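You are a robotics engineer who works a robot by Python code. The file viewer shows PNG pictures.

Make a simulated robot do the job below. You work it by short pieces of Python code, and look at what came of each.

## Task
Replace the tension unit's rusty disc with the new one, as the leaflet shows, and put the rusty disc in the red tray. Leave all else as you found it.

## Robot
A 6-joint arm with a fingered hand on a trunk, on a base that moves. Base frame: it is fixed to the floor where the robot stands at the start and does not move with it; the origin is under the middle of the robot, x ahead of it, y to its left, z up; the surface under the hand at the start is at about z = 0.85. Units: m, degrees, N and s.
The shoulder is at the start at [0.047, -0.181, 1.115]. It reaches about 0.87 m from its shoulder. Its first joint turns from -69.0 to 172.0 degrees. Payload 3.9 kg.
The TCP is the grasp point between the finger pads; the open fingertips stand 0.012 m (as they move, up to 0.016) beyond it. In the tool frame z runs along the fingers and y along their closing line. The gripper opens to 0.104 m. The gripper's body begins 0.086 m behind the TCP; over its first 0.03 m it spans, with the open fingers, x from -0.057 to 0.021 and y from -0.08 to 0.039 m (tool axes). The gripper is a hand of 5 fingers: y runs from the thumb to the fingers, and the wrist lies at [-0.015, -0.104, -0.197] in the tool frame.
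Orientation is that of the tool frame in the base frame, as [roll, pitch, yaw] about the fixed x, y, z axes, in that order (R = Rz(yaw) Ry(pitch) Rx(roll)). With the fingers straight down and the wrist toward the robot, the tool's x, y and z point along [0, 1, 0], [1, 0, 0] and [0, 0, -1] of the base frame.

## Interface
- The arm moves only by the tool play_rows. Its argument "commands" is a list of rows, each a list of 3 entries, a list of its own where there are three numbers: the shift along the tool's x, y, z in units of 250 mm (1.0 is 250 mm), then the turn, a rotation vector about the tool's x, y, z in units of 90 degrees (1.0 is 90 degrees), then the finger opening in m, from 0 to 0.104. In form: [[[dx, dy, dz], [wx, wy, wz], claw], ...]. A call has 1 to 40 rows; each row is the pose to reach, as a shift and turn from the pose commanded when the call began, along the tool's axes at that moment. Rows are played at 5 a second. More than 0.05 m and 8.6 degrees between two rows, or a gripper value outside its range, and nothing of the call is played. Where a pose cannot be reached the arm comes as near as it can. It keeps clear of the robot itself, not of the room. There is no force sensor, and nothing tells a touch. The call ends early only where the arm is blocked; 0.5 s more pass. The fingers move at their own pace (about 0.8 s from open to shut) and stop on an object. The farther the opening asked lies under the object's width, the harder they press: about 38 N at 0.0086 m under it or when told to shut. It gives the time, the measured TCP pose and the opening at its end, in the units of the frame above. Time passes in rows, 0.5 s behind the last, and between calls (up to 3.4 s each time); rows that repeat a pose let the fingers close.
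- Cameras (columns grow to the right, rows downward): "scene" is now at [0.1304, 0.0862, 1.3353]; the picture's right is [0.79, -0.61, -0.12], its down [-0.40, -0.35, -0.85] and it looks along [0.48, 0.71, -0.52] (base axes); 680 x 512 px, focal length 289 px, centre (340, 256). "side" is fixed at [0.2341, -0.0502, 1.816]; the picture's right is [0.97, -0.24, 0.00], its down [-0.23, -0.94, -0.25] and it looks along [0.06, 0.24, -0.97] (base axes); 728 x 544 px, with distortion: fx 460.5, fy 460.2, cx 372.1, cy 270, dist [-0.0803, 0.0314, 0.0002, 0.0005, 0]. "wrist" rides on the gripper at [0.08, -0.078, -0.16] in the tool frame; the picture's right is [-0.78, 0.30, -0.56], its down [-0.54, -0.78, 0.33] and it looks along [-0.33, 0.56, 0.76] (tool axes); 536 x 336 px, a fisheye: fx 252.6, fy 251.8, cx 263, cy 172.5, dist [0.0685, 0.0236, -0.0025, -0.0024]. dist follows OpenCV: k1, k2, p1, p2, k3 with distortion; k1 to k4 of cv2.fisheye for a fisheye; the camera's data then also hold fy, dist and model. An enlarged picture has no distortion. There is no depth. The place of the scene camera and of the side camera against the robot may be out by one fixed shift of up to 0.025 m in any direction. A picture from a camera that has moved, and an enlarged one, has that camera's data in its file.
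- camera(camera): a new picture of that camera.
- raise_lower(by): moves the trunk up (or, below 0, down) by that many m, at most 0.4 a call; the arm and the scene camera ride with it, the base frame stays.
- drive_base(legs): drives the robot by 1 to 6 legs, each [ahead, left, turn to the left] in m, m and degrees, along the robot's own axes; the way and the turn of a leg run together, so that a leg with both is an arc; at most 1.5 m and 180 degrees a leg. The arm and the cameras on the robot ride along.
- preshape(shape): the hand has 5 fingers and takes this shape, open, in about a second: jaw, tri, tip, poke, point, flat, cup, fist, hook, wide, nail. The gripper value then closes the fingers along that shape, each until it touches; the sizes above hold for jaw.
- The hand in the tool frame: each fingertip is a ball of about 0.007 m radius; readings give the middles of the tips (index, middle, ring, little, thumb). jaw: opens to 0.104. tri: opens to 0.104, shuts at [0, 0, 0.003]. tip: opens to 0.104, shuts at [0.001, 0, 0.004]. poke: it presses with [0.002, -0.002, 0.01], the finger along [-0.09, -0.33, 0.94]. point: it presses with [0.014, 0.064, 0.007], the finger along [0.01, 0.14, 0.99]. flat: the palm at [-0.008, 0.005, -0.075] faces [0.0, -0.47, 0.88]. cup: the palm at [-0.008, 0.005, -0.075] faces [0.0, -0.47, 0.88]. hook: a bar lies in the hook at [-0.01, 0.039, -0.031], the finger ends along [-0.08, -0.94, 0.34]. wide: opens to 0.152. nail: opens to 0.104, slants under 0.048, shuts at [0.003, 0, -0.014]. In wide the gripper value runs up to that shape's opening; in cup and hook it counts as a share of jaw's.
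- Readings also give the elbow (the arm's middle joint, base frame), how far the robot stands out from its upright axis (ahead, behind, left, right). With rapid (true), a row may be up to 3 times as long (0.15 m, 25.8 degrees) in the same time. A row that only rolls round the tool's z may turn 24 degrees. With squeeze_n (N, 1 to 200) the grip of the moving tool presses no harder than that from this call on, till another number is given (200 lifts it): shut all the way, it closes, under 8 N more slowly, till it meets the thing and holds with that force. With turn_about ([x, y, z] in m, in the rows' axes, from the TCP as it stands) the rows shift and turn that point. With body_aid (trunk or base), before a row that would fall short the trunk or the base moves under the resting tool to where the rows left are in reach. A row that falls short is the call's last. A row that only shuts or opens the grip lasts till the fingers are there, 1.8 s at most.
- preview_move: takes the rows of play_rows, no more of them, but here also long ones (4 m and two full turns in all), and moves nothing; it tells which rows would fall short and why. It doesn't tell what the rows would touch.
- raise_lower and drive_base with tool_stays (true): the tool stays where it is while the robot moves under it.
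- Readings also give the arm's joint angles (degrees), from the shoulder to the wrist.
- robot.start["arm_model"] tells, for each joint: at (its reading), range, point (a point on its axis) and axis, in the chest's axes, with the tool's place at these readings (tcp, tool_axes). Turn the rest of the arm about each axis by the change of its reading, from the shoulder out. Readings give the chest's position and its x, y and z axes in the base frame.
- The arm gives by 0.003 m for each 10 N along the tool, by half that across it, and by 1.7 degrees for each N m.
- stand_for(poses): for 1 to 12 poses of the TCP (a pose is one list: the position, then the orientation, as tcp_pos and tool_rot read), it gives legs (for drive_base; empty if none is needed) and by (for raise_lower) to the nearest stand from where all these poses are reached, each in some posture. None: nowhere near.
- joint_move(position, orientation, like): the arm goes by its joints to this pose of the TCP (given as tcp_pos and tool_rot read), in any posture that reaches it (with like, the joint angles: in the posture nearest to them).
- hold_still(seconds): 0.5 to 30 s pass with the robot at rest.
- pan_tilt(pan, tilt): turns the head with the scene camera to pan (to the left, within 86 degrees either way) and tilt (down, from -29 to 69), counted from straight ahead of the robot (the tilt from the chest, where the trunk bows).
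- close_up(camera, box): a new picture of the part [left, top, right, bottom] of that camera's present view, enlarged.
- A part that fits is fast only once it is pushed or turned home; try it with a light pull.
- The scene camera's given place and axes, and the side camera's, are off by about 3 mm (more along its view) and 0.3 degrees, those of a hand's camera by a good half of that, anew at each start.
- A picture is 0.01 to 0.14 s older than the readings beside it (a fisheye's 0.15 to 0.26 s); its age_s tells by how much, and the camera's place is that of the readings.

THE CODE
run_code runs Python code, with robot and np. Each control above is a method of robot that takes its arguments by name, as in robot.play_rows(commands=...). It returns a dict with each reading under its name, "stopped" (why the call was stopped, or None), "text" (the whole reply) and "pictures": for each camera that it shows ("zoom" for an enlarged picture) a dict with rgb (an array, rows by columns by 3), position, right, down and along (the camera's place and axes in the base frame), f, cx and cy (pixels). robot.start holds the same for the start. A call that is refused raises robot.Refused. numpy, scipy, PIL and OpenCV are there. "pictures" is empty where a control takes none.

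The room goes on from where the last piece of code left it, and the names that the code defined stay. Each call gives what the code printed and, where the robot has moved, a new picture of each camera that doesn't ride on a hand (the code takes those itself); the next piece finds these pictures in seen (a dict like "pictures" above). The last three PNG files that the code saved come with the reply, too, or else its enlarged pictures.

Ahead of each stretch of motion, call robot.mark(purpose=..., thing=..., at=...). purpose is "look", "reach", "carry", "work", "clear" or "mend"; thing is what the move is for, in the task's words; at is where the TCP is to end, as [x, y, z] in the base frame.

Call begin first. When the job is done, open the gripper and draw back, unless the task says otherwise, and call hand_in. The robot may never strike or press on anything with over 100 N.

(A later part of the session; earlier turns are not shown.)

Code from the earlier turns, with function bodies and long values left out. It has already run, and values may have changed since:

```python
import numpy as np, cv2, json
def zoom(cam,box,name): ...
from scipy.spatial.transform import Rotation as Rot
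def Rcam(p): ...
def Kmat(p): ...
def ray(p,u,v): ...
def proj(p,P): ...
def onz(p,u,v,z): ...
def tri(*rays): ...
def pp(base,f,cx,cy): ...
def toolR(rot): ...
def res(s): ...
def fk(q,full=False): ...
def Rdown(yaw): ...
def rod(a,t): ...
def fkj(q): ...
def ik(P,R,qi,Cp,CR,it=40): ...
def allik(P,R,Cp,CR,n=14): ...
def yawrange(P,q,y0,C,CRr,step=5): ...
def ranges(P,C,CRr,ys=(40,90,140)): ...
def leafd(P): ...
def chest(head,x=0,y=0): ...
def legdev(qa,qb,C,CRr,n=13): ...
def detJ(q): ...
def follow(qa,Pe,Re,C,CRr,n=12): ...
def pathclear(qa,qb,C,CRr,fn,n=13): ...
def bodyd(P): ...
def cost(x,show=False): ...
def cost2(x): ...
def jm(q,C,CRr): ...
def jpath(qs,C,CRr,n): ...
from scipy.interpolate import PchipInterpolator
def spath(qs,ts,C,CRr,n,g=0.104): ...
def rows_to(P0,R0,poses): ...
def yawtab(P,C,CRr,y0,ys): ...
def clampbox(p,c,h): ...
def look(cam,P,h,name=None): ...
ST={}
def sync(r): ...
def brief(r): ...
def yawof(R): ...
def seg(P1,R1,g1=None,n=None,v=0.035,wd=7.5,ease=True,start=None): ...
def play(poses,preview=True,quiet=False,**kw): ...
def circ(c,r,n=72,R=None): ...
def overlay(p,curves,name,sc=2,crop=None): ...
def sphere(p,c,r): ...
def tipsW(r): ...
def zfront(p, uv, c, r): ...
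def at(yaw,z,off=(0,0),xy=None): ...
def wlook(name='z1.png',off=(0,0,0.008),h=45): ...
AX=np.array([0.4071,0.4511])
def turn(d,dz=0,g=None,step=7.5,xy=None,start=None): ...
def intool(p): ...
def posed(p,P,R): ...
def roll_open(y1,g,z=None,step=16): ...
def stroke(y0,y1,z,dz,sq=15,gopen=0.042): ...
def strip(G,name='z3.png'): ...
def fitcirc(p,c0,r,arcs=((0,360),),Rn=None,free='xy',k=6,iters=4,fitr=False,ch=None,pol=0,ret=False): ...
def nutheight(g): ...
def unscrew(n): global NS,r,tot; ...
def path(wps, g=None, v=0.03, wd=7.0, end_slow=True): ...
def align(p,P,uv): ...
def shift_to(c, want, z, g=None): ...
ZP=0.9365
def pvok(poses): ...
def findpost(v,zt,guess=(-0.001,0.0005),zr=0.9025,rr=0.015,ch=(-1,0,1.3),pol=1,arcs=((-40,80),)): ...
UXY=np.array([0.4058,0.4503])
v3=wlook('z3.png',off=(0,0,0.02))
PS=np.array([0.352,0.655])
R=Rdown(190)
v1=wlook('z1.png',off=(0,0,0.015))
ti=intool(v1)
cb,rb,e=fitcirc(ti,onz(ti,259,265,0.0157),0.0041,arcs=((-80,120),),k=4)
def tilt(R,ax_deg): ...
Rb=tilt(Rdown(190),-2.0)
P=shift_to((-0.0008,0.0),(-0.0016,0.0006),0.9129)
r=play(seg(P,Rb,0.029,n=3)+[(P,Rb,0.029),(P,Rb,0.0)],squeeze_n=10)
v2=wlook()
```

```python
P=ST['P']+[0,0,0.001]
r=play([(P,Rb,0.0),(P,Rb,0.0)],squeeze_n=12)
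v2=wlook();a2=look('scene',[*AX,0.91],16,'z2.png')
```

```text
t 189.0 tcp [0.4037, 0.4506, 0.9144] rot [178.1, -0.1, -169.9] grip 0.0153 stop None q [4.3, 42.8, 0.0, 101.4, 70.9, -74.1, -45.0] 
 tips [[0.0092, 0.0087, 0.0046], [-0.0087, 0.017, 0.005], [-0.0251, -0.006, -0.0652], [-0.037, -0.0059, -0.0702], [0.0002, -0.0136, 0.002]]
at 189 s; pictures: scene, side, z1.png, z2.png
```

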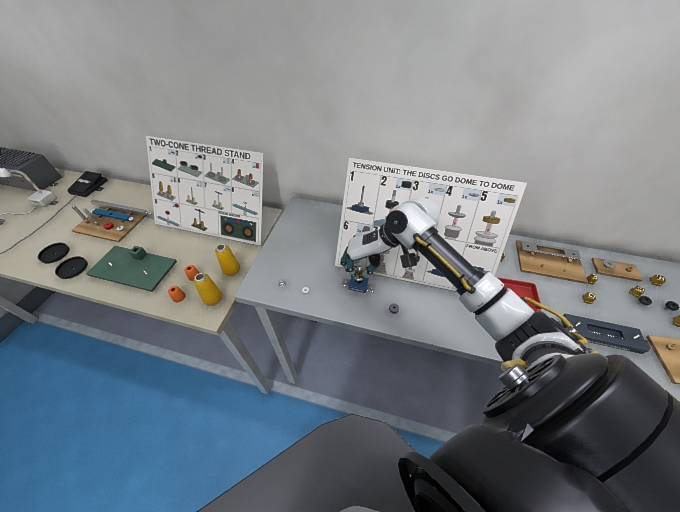

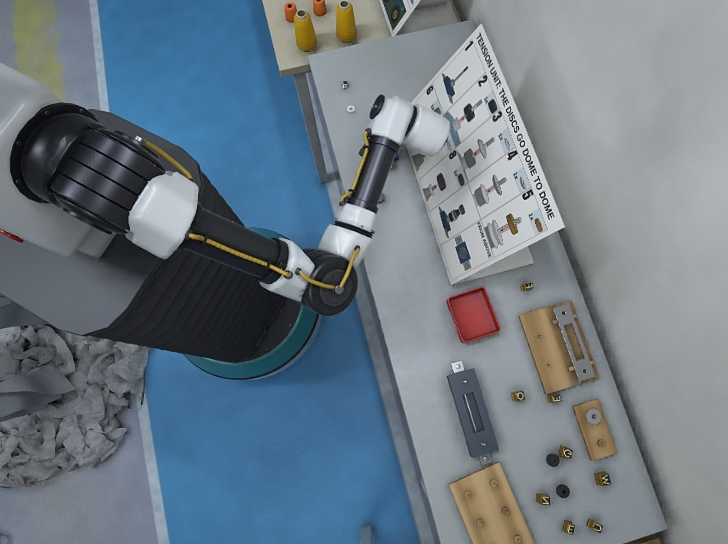

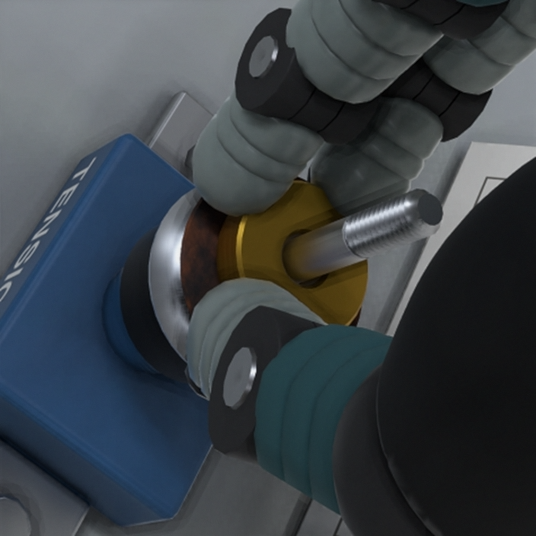

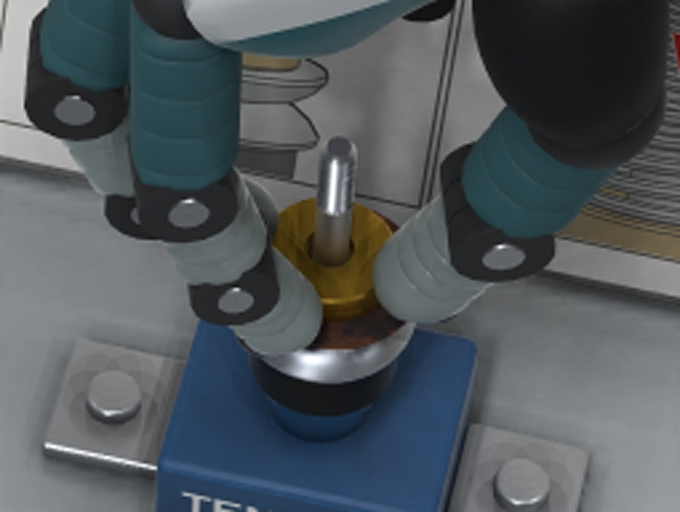

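```python
robot.mark(purpose='carry',thing='brass washer (set aside)',at=[0.40,0.62,0.864])
P=ST['P'].copy()
r=play([(P+[0,0,d],Rb,0.0) for d in (0.001,0.002,0.004,0.006)])
v2=wlook();a2=look('scene',[*AX,0.91],16,'z2.png')
```

```text
t 190.0 tcp [0.404, 0.4492, 0.9187] rot [178.0, 0.0, -169.8] grip 0.0139 stop None q [4.4, 43.2, 0.0, 101.8, 71.0, -74.4, -44.4] 
 tips [[0.0092, 0.0087, 0.0046], [-0.009, 0.0158, 0.0037], [-0.0251, -0.0038, -0.0644], [-0.0375, -0.0051, -0.0703], [0.0009, -0.0098, 0.0014]]
at 190 s; pictures: scene, side, z1.png, z2.png
```

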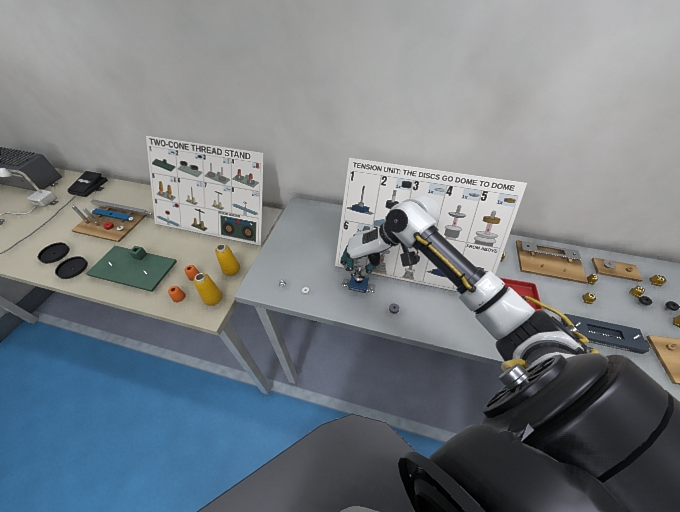

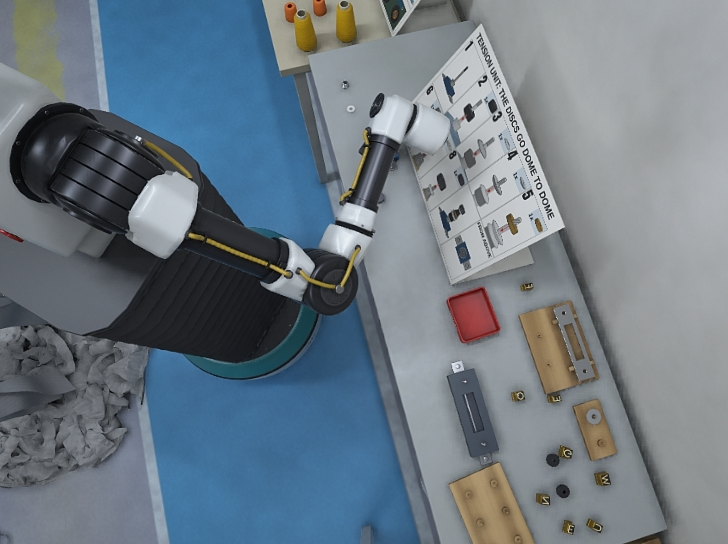

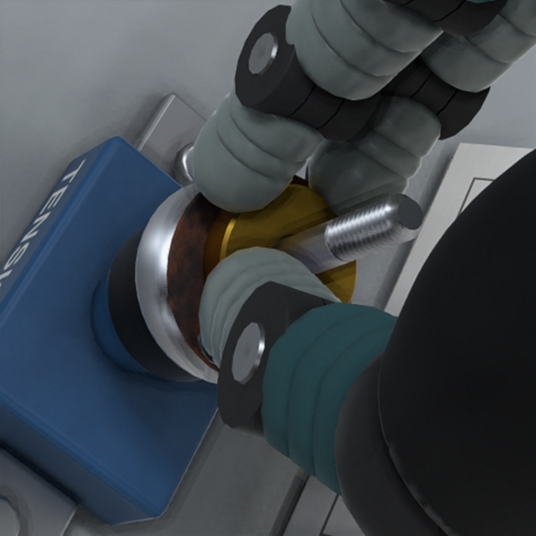

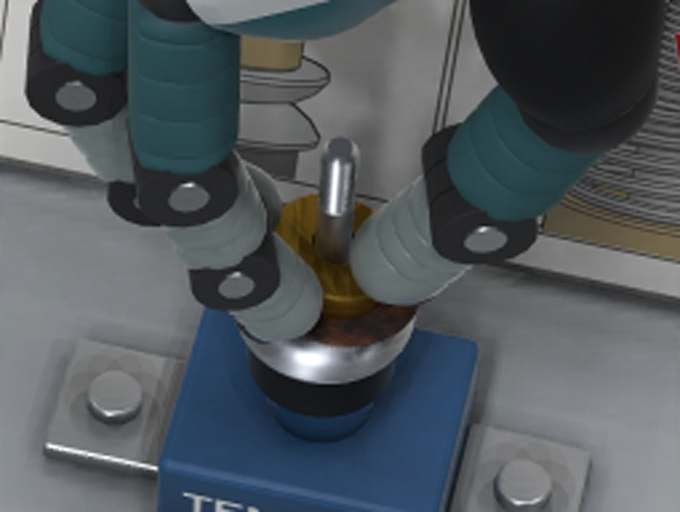

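```python
robot.mark(purpose='mend',thing='brass washer (grip again with the nails)',at=[*UXY.tolist(),0.90])
P=ST['P'].copy();R=Rdown(190)
r=play([(P,Rb,0.03)]+seg([*UXY,0.958],R,0.05,n=4,start=(P,Rb,0.03)),quiet=True)
r=robot.preshape(shape='nail');brief(r);ST['g']=0.104
r=play(seg([*UXY,0.945],R,0.032,n=4)+[(np.array([*UXY,0.945]),R,0.032)])
v1=wlook('z1.png',off=(0,0,0.0),h=55);a2=look('scene',[*AX,0.935],24,'z2.png')
```

```text
t 193.2 tcp [0.4068, 0.4502, 0.955] rot [179.9, 0.4, -169.8] grip 0.0969 stop None q [6.4, 46.1, 0.0, 106.1, 71.5, -78.0, -39.0] 
 tips [[0.0013, 0.0578, 0.0017], [-0.0089, -0.0032, -0.0458], [-0.0247, -0.0074, -0.0559], [-0.0362, -0.0082, -0.0605], [0.0011, -0.0598, 0.0015]]
t 194.9 tcp [0.4052, 0.4511, 0.9435] rot [179.9, 0.4, -169.8] grip 0.0375 stop None q [6.1, 44.5, 0.0, 104.8, 70.2, -77.7, -40.4] 
 tips [[0.0015, 0.024, -0.0139], [-0.0097, -0.0038, -0.0472], [-0.0251, -0.0066, -0.0551], [-0.0361, -0.0086, -0.0624], [0.0012, -0.0264, -0.0156]]
at 195 s; pictures: scene, side, z1.png, z2.png
```

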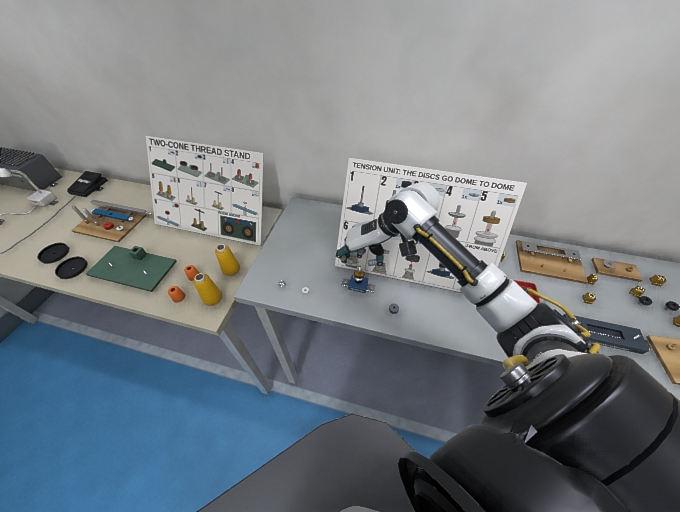

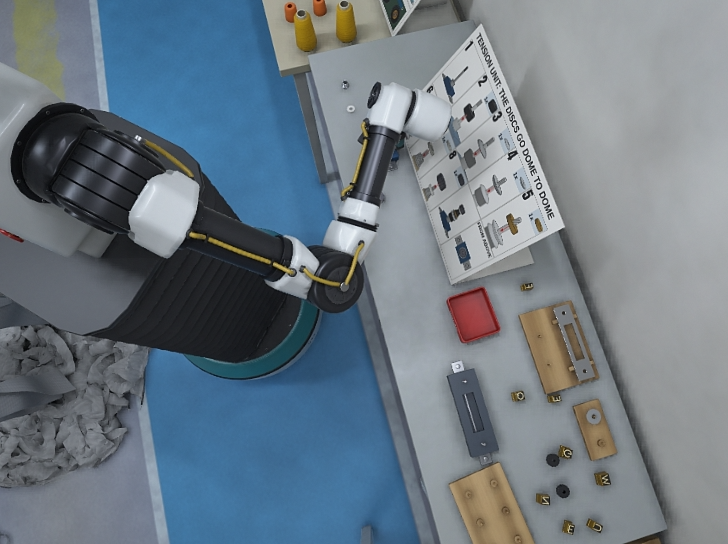

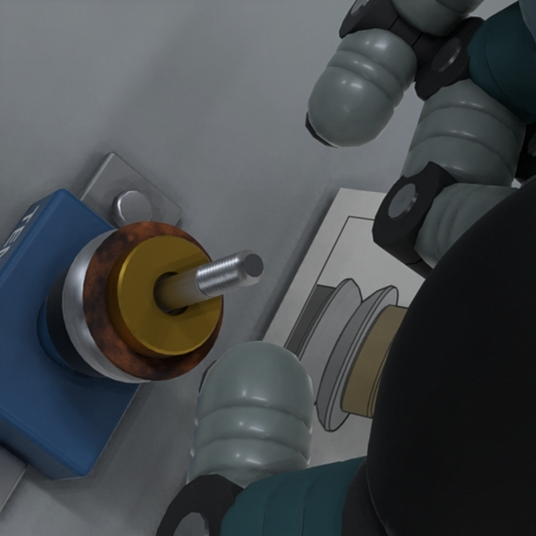

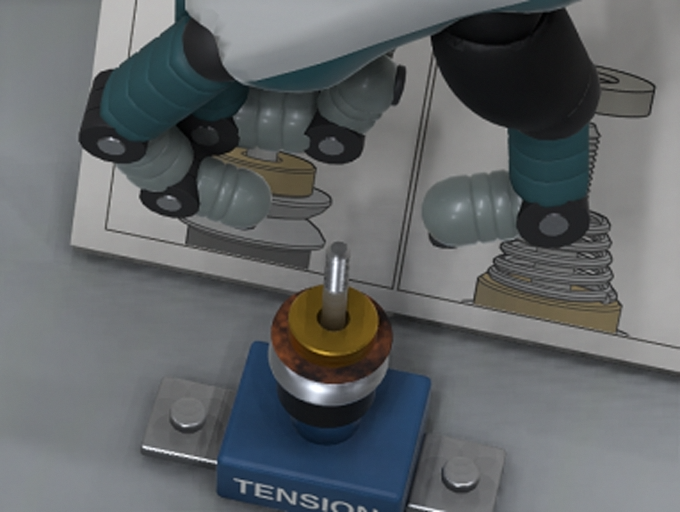

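```python
a3=look('scene',[*AX,0.955],17,'z3.png')
b3=look('side',[*AX,0.95],30,'z2.png')
v3=wlook('z1.png',off=(0,0,-0.015),h=60)
ti=intool(v1)
zt=0.944
cp=onz(ti,251,265,zt-ZP);print('post',cp,findpost(v1,zt))
Pw=np.array([0.4055,0.4505,zt]);Rw=Rdown(190)
def scene_in_tool(p,Pw,Rw):
    q=dict(p);q['position']=Rw.T@(np.array(p['position'])-Pw);q['right'],q['down'],q['along']=(Rw.T@Rcam(p)).T;return q
st=align(scene_in_tool(a2,Pw,Rw),cp,(339,247))
print('middle pin',tri(ray(st,335,146),ray(ti,401,200)))
print('tips in scene',proj(st,np.array(r['fingertips'])),'wrist',proj(ti,np.array(r['fingertips'])))
```

```text
post [-0.0023  0.0012  0.0075] (array([-0.0018,  0.0011,  0.0415]), 0.23238918752309978)
middle pin (array([-0.0027,  0.0042, -0.0306]), [0.0005, 0.0005])
tips in scene [[245.8852 196.0751]
 [375.5048  76.8489]
 [393.4892   4.7636]
 [406.7195 -51.2261]
 [461.5657 208.2853]] wrist [[343.9828 109.6128]
 [498.6383 247.5763]
 [618.7809 309.2617]
 [717.4799 352.8618]
 [257.4512 394.9643]]
at 195 s; pictures: z3.png, z2.png, z1.png
```

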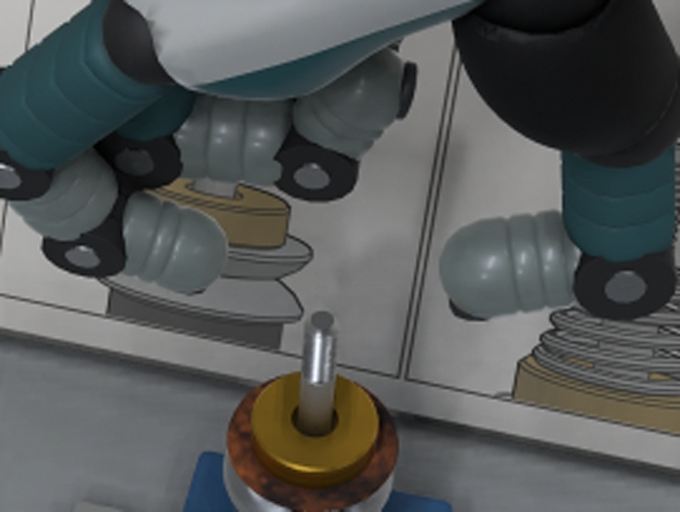

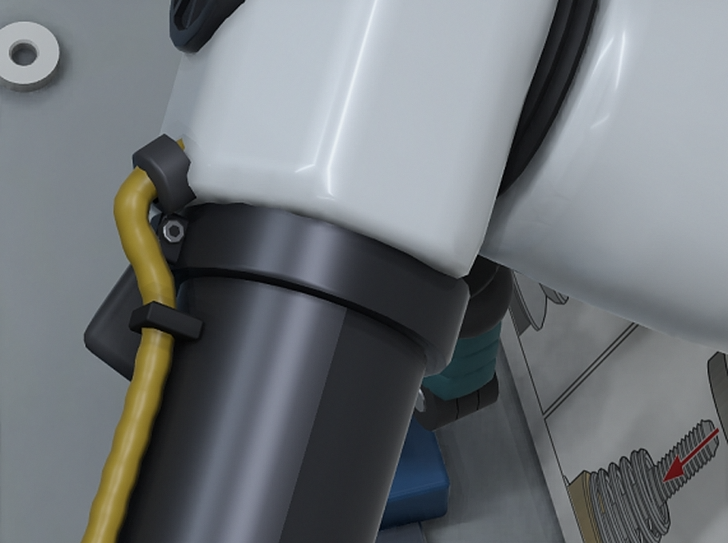

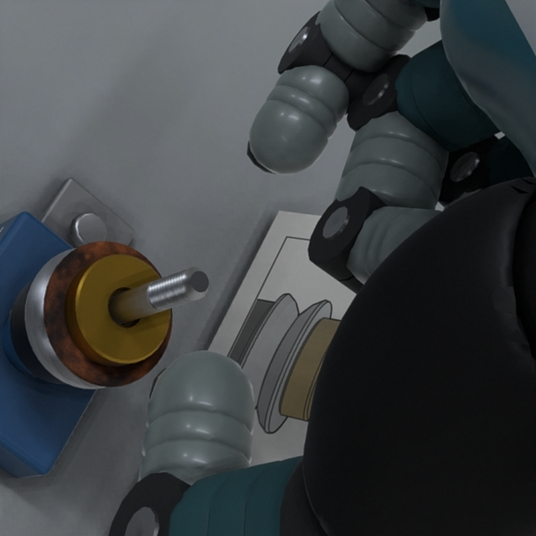

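```python
WAX=(ST['P']+ST['R']@np.array([-0.002,0.0011,0]))[:2];print(WAX)
def Rt(yaw,ax=0,ay=0): return Rdown(yaw)@Rot.from_euler('xy',[ax,ay],degrees=True).as_matrix()
def place(Rm,ptool,Pworld): return np.array(Pworld,float)-Rm@np.array(ptool,float)
Rn=Rt(186,-1.8,3.0)
NC=np.array([0.0018,-0.0008,-0.0147])   # middle between the two tips in the nail shape
P=place(Rn,NC,[*WAX,0.9175+0.0008]);print(P)
r=play(seg(P,Rn,0.024,n=6))
v2=wlook('z1.png',off=(0,0,-0.012),h=45);a2=look('scene',[*AX,0.912],17,'z2.png')
```

```text
[0.4076 0.4517]
[0.4085 0.4531 0.9036]
t 196.7 tcp [0.4081, 0.4548, 0.9033] rot [178.5, -2.9, -174.1] grip 0.0236 stop None q [6.2, 40.5, 0.0, 98.0, 69.0, -75.0, -42.2] 
 tips [[0.0029, 0.0195, -0.0138], [-0.0097, -0.0038, -0.0472], [-0.0251, -0.0066, -0.0551], [-0.036, -0.0084, -0.0622], [0.0022, -0.02, -0.0142]]
at 197 s; pictures: scene, side, z1.png, z2.png
```

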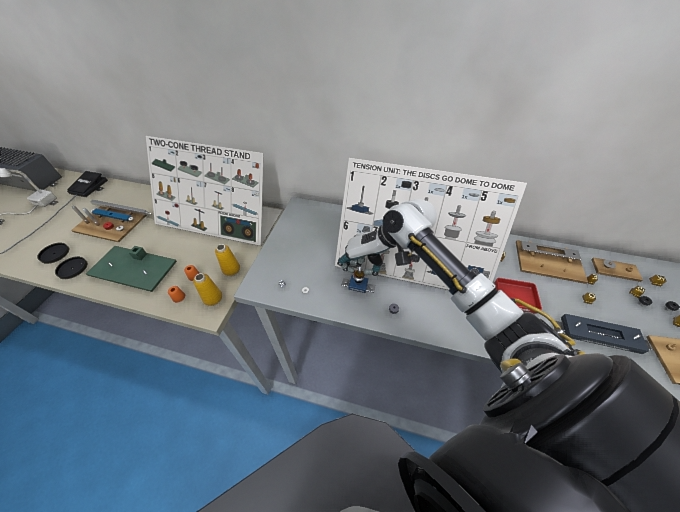

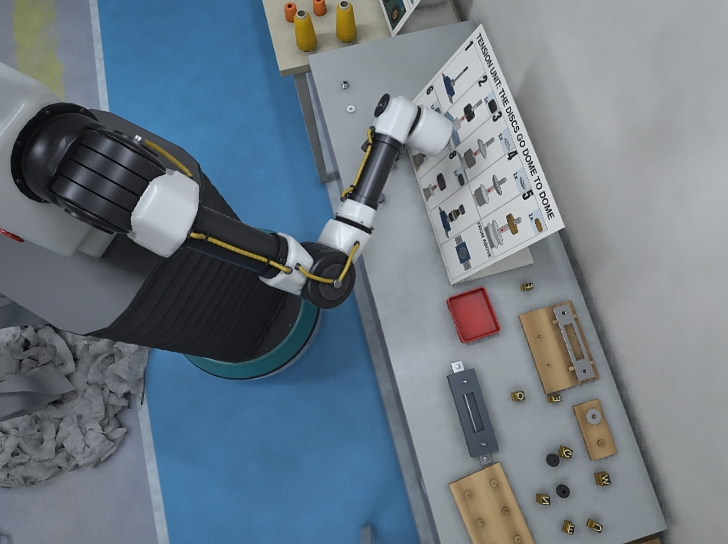

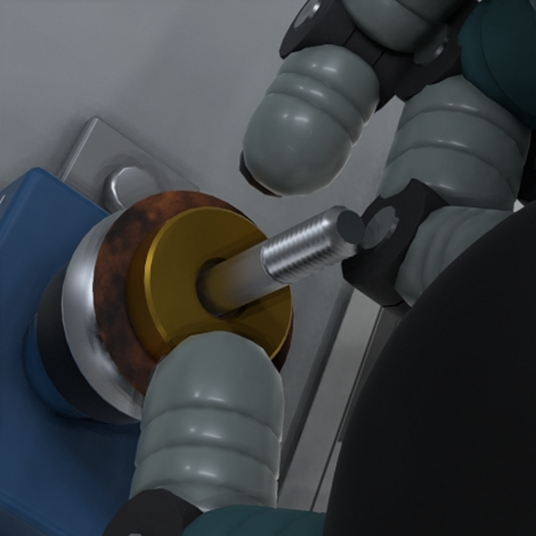

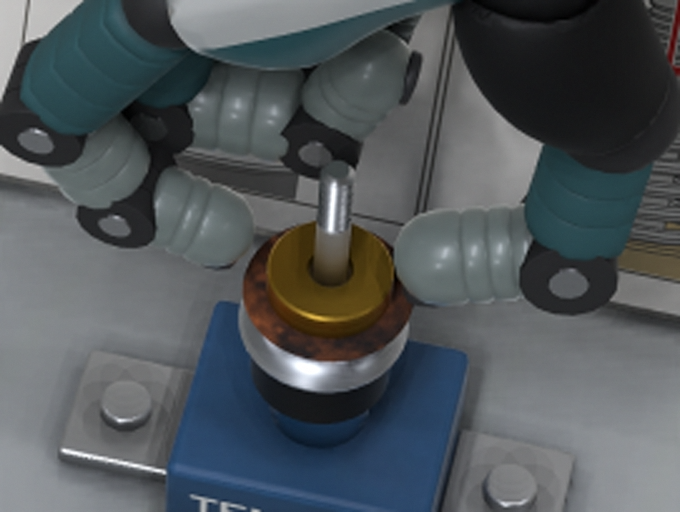

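```python
ti=intool(v2);up=Rn.T@np.array([0,0,1.]);Rl=Rn.T@Rdown(186)
zb=0.9033-0.9083
cb,rb,e=fitcirc(ti,onz(ti,222,288,zb),0.0102,arcs=((-60,130),),Rn=Rl,k=5,fitr=True);print('brass',cb,rb,e)
cp=onz(ti,350,227,0.9033-ZP);print('post',cp,'post at brass level',cp-up*0.0282)
Tt=np.array(r['fingertips'])
st=scene_in_tool(a2,np.array([0.4081,0.4543,0.9033]),Rn)
tipmid=(Tt[0]+Tt[4])/2
print('tips tri: index',tri(ray(align(st,cp,(337,170)),213,228),ray(ti,295,146)),'thumb',tri(ray(align(st,cp,(337,170)),437,255),ray(ti,218,392)))
st=align(st,cp,(337,170))
overlay(st,[circ(cb,0.011,R=Rl),circ(cb-up*0.0058,0.015,R=Rl),sphere(st,Tt[0],0.007),sphere(st,Tt[4],0.007)],'z2.png',sc=3,crop=(150,150,520,400))
overlay(ti,[circ(cb,0.011,R=Rl),circ(cb-up*0.0058,0.015,R=Rl),sphere(ti,Tt[0],0.007),sphere(ti,Tt[4],0.007)],'z1.png',sc=3,crop=(60,80,400,460))
```

```text
brass [ 0.0007 -0.0007 -0.005 ] 0.011207301223460165 0.27172259242525926
post [ 0.0018  0.0006 -0.0332] post at brass level [ 0.0004 -0.0003 -0.0051]
tips tri: index (array([-0.0002,  0.0208, -0.0103]), [0.0001, 0.0001]) thumb (array([ 0.0031, -0.0183, -0.0171]), [0.0003, 0.0003])
at 197 s; pictures: z2.png, z1.png
```

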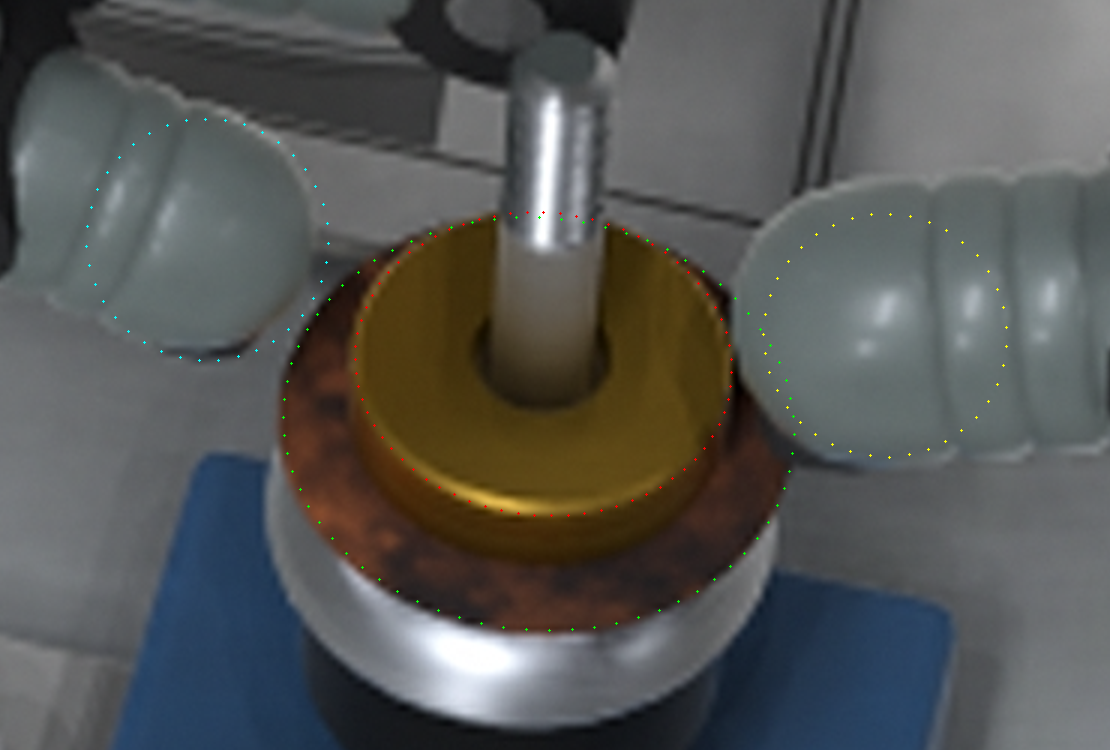

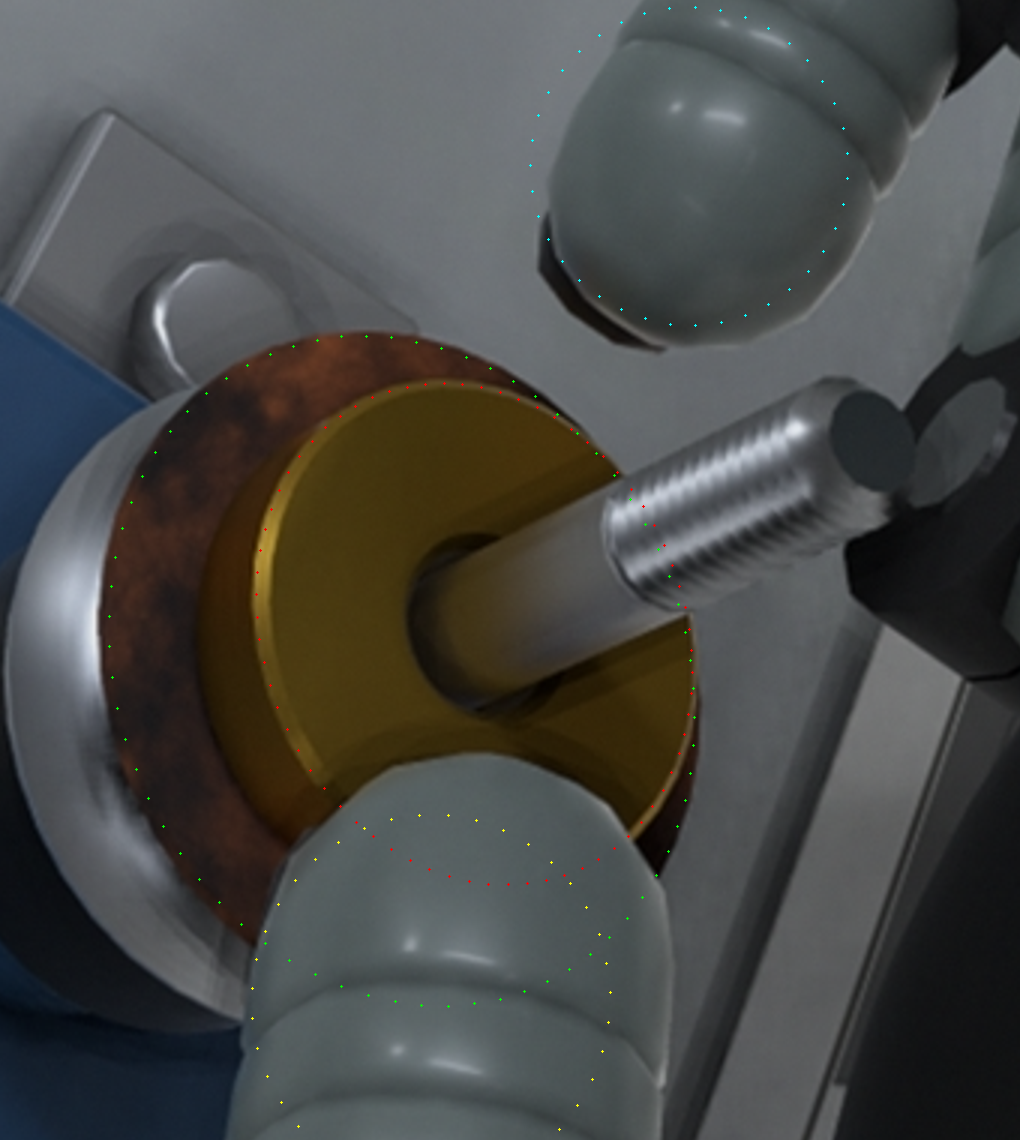

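```python
Wc=ST['P']+ST['R']@np.array([0.0006,-0.0005,-0.005])   # brass top centre in commanded coordinates
print(Wc)
Rn=Rt(186,0,2.5)
P=place(Rn,[0.0014,0.0006,-0.005-0.0068],Wc);print(P)
r=play(seg(P,Rn,0.024,n=3)+[(P,Rn,0.024),(P,Rn,0.0)],squeeze_n=5)
v2=wlook('z1.png',off=(0,0,-0.012),h=45);a2=look('scene',[*AX,0.912],17,'z2.png')
```

```text
[0.4082 0.4524 0.9086]
[0.4091 0.4519 0.8967]
t 202.8 tcp [0.4094, 0.4524, 0.897] rot [-179.8, -2.6, -174.1] grip 0.0197 stop None q [6.8, 38.9, 0.0, 97.4, 66.0, -76.5, -42.3] 
 tips [[0.0028, 0.0179, -0.013], [-0.0087, -0.0023, -0.0571], [-0.025, -0.0042, -0.0639], [-0.0368, -0.0058, -0.0688], [0.0038, -0.0174, -0.0151]]
at 204 s; pictures: scene, side, z1.png, z2.png
```

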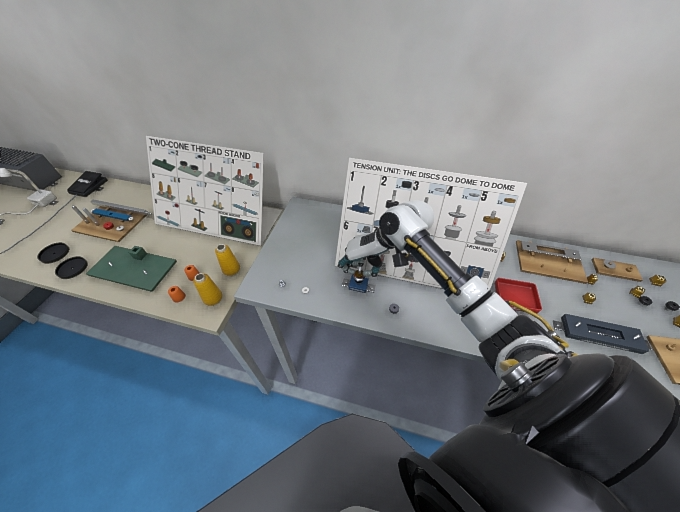

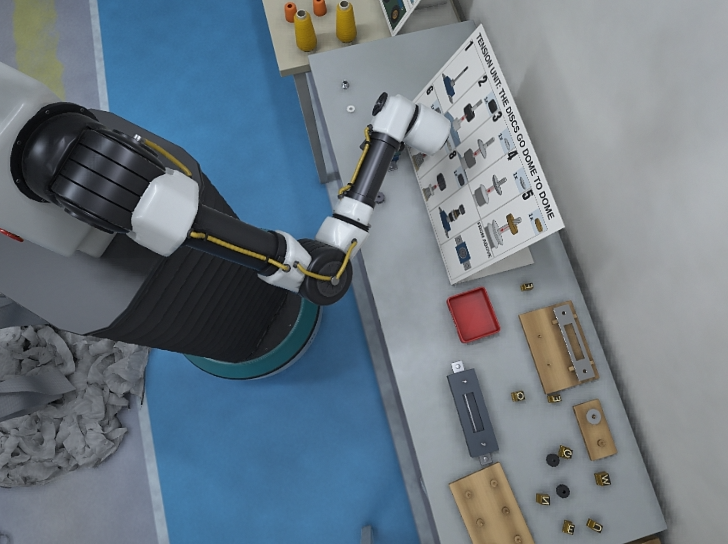

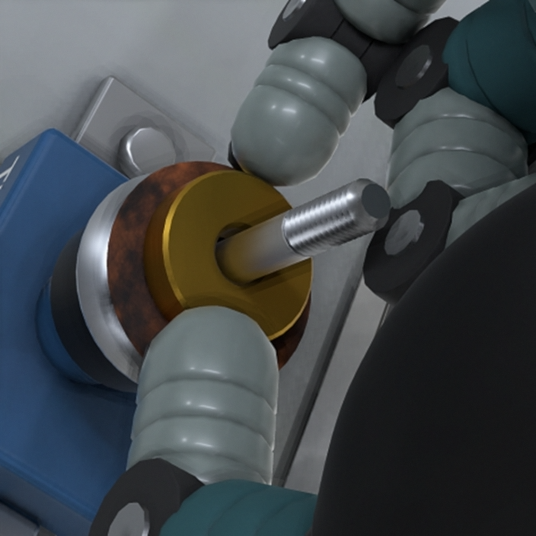

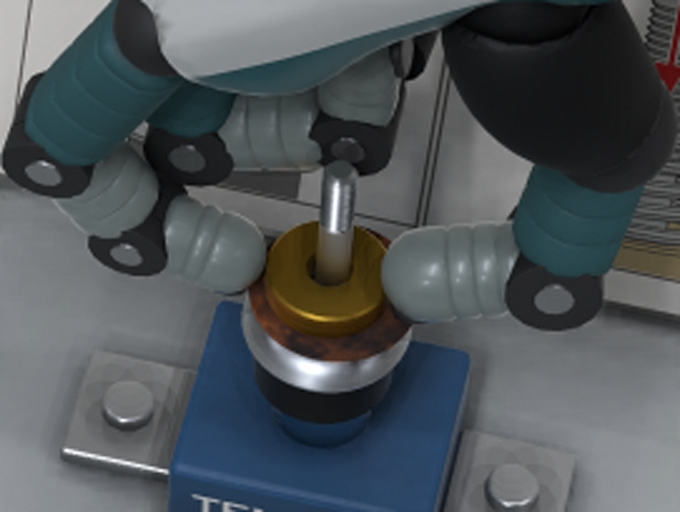

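```python
robot.mark(purpose='carry',thing='brass washer (set aside)',at=[0.40,0.62,0.845])
P=ST['P'].copy();BR_ON=dict(P=P.copy(),r=r,g=v2,R=Rn)
r=play([(P+[0,0,d],Rn,0.0) for d in (0.003,0.008)])
v2=wlook('z1.png',off=(0,0,-0.012),h=45);a2=look('scene',[*AX,0.912],17,'z2.png')
```

```text
t 205.9 tcp [0.4088, 0.4519, 0.9052] rot [-179.8, -2.6, -174.1] grip 0.0164 stop None q [6.9, 39.6, 0.0, 98.5, 66.5, -77.0, -41.2] 
 tips [[0.0033, 0.0145, -0.0135], [-0.0087, -0.0023, -0.0571], [-0.025, -0.0042, -0.0639], [-0.0357, -0.0056, -0.0692], [0.0021, -0.0158, -0.0156]]
at 206 s; pictures: scene, side, z1.png, z2.png
```

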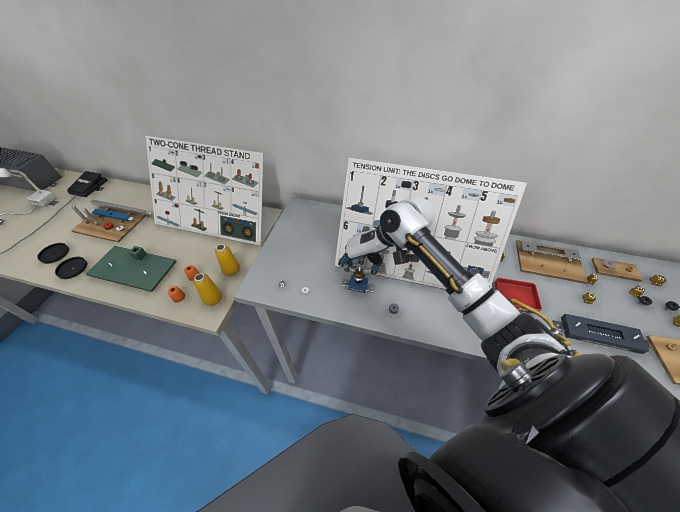

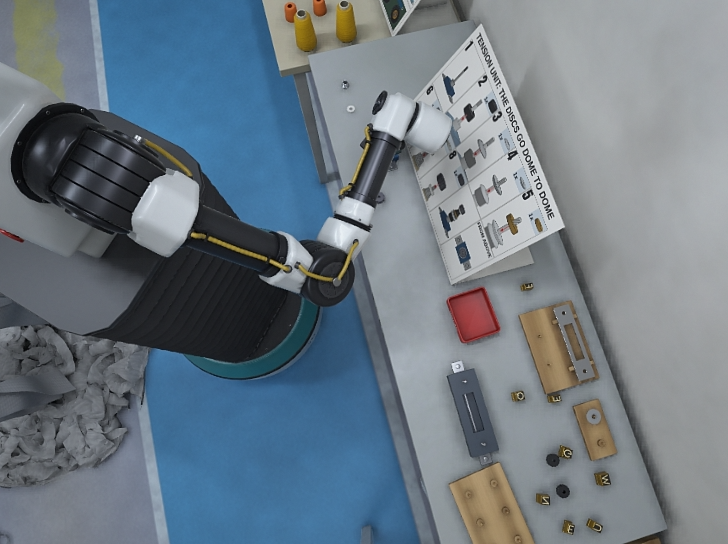

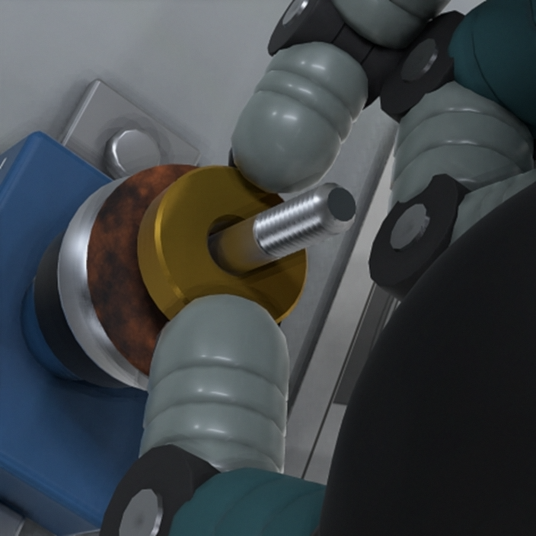

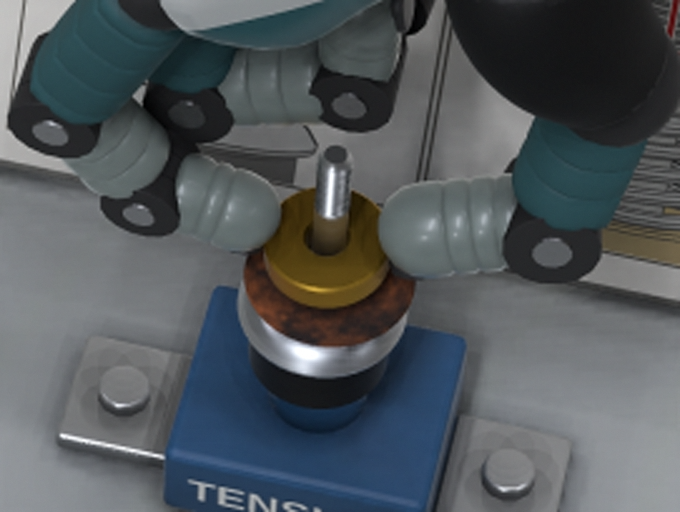

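```python
def brass_in_hand(v,z,guess):
    ti=intool(v);return fitcirc(ti,onz(ti,*guess,z),0.0111,arcs=((-60,100),),Rn=ST['R'].T@Rdown(186),k=4)
print(brass_in_hand(v2,-0.008,(231,246)))
P=ST['P'].copy()
r=play([(P+[0,0,d],Rn,0.0) for d in (0.005,0.011,0.017)])
v3=wlook('z1.png',off=(0,0,-0.012),h=45);a2=look('scene',[*AX,0.922],17,'z2.png')
ti=intool(v3);print(proj(ti,brass_in_hand(v2,-0.008,(231,246))[0]))
```

```text
(array([ 0.0021,  0.0014, -0.008 ]), 0.0111, 0.9049924718684901)
t 206.8 tcp [0.4089, 0.4536, 0.9206] rot [-179.8, -2.6, -174.1] grip 0.0163 stop None q [7.0, 41.2, 0.0, 100.6, 67.6, -77.8, -39.0] 
 tips [[0.0033, 0.0145, -0.0135], [-0.0087, -0.0023, -0.0571], [-0.025, -0.0042, -0.0639], [-0.0357, -0.0056, -0.0692], [0.0021, -0.0158, -0.0156]]
[223.6045 247.3799]
at 207 s; pictures: scene, side, z1.png, z2.png
```

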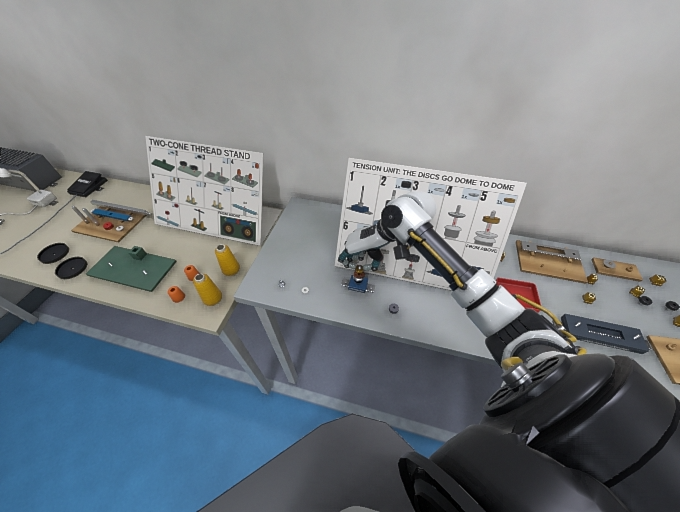

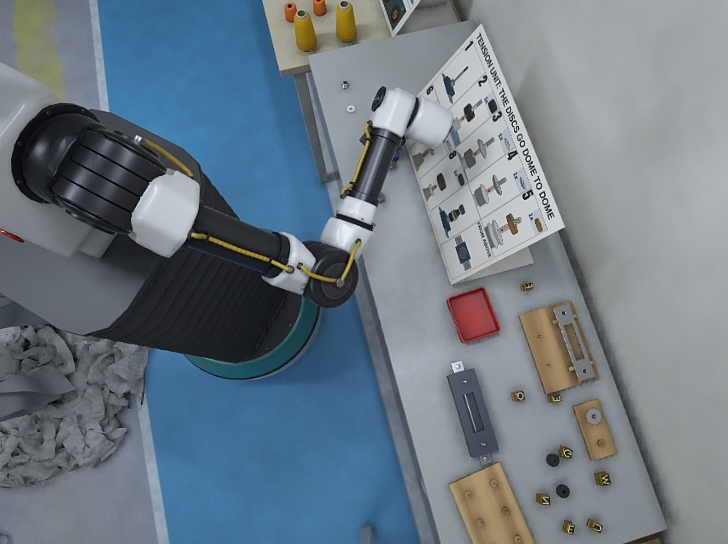

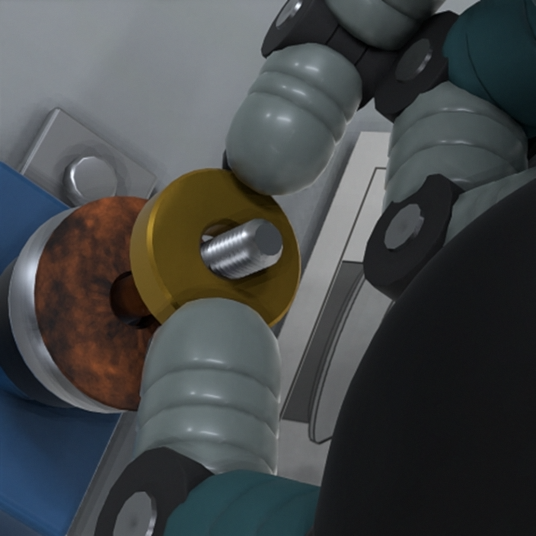

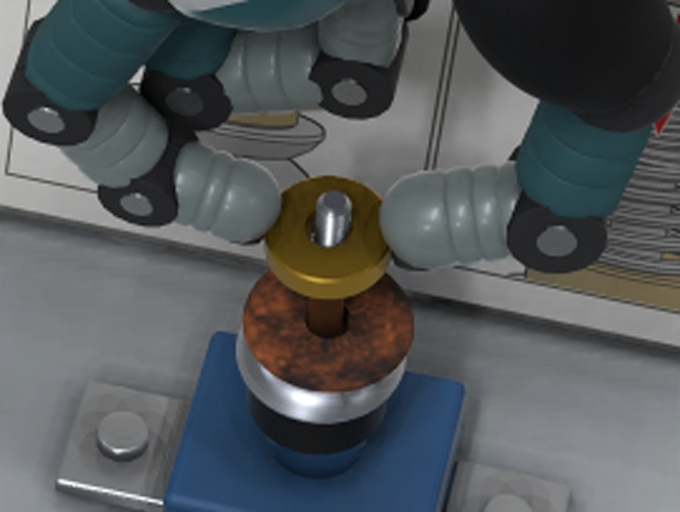

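```python
def pathR(wps,v=0.025):
    # smooth path through waypoints [(P,R,g)] with small turns
    R0=ST['R'];Ps=np.array([ST['P']]+[np.array(w[0],float) for w in wps])
    rv=np.array([np.zeros(3)]+[Rot.from_matrix(R0.T@w[1]).as_rotvec() for w in wps]);gs=np.array([ST['g']]+[w[2] for w in wps],float)
    d=np.maximum(np.linalg.norm(np.diff(Ps,axis=0),axis=1)/v,np.degrees(np.linalg.norm(np.diff(rv,axis=0),axis=1))/6.5);d=np.maximum(d,1.5)
    ts=np.r_[0,np.cumsum(d)];f=PchipInterpolator(ts,np.c_[Ps,rv,gs]);n=int(np.ceil(ts[-1]*1.3))+1
    while True:
        u=np.linspace(0,1,n+1)[1:];u=0.45*u+0.55*(3*u*u-2*u**3);X=f(u*ts[-1]);X0=np.vstack([np.r_[Ps[0],rv[0],gs[0]],X])
        if np.linalg.norm(np.diff(X0[:,:3],axis=0),axis=1).max()<0.045 and np.degrees(np.linalg.norm(np.diff(X0[:,3:6],axis=0),axis=1)).max()<8.2: break
        n+=1
    return [(x[:3],R0@Rot.from_rotvec(x[3:6]).as_matrix(),x[6]) for x in X]
PB=np.array([0.393,0.62]);P=ST['P'].copy();BR_HELD=v3
po=[(P+[0,0,d],Rn,0.0) for d in (0.005,0.011,0.018)]
ST_=dict(ST);ST['P']=po[-1][0]
po+=pathR([(P+[0,0.002,0.028],Rn,0.0),([0.402,0.525,0.945],Rn,0.0),([PB[0],PB[1]-0.008,0.885],Rn,0.0),([*PB,0.858],Rn,0.0),([*PB,0.8475],Rn,0.0)])
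ST['P']=ST_['P']
r=play(po)
v4=wlook('z1.png',off=(0,0,-0.008));a2=look('scene',[*PB,0.86],24,'z2.png')
```

```text
t 211.7 tcp [0.3915, 0.6203, 0.8468] rot [-180.0, -2.4, -174.1] grip 0.0164 stop None q [28.1, 10.0, 0.0, 70.6, 38.9, -76.9, -51.5] 
 tips [[0.0033, 0.0145, -0.0135], [-0.0087, -0.0023, -0.0571], [-0.025, -0.0042, -0.0639], [-0.0357, -0.0056, -0.0692], [0.003, -0.0157, -0.0152]]
at 212 s; pictures: scene, side, z1.png, z2.png
```

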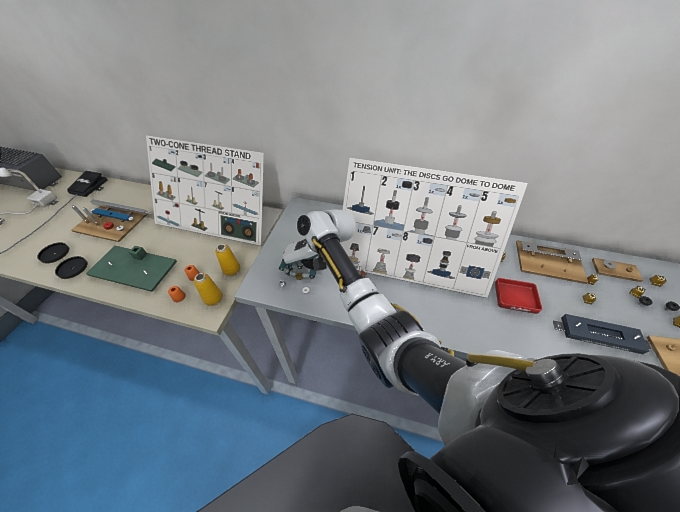

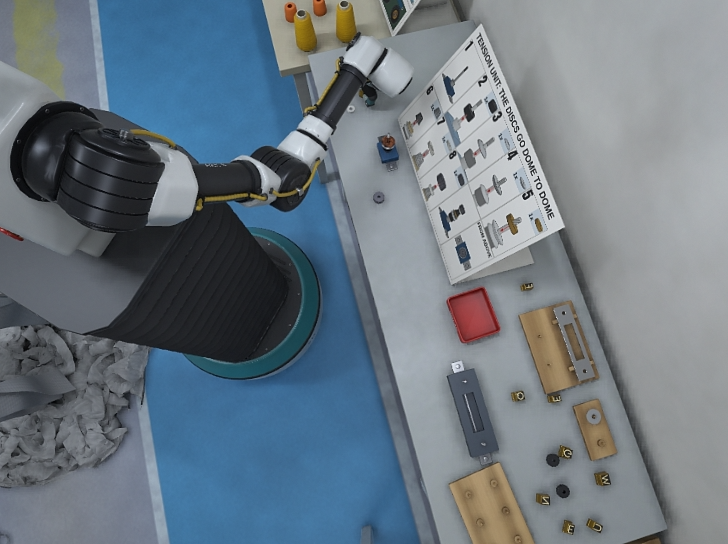

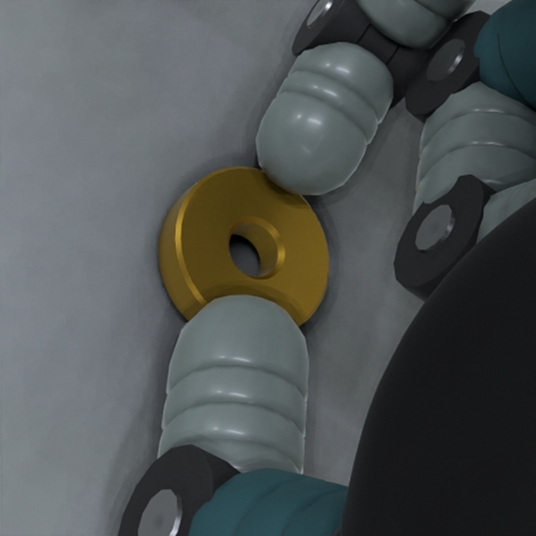

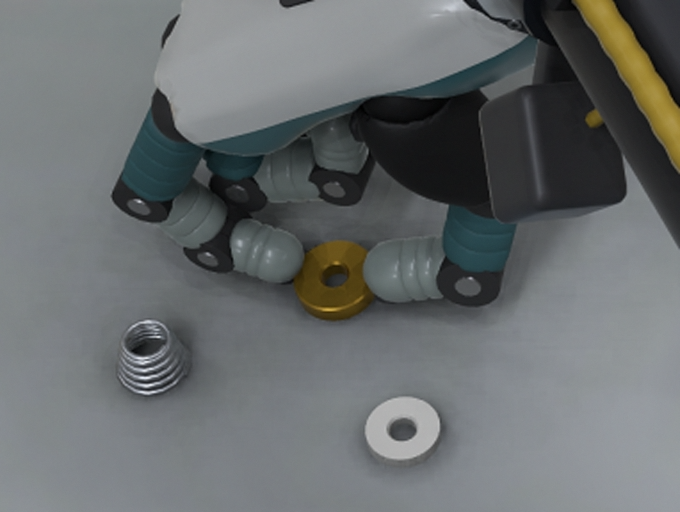

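```python
robot.mark(purpose='clear',thing='brass washer',at=[*PB.tolist(),0.90])
P=ST['P'].copy();R=Rdown(190)
r=play([(P,Rn,0.032)],quiet=True)
r=play(pathR([(P+[0,-0.001,0.03],Rn,0.034),([0.398,0.55,0.955],R,0.05),([0.403,0.49,0.97],R,0.07)]),quiet=True)
robot.mark(purpose='reach',thing='rusty disc',at=[*UXY.tolist(),0.9058])
r=robot.preshape(shape='tri');ST['g']=0.104;ST['r']=r
r=play(pathR([([UXY[0],UXY[1]+0.002,0.958],R,0.06),([*UXY,0.935],R,0.046),([*UXY,0.920],R,0.044)]))
v1=wlook('z1.png',off=(0,0,0.012));a3=look('scene',[*PB,0.855],24,'z3.png')
print(findpost(v1,0.9192))
```

```text
t 219.5 tcp [0.4053, 0.4513, 0.9203] rot [-180.0, 0.0, -170.1] grip 0.0442 stop None q [5.9, 41.7, 0.0, 102.0, 68.1, -77.3, -43.2] 
 tips [[0.0093, 0.028, 0.0042], [-0.0077, 0.0292, 0.0045], [-0.0249, -0.0064, -0.0547], [-0.036, -0.008, -0.0622], [-0.0001, -0.03, 0.0029]]
(array([-0.0024, -0.0003,  0.0167]), 0.24929765803076315)
at 220 s; pictures: scene, side, z1.png, z3.png
```

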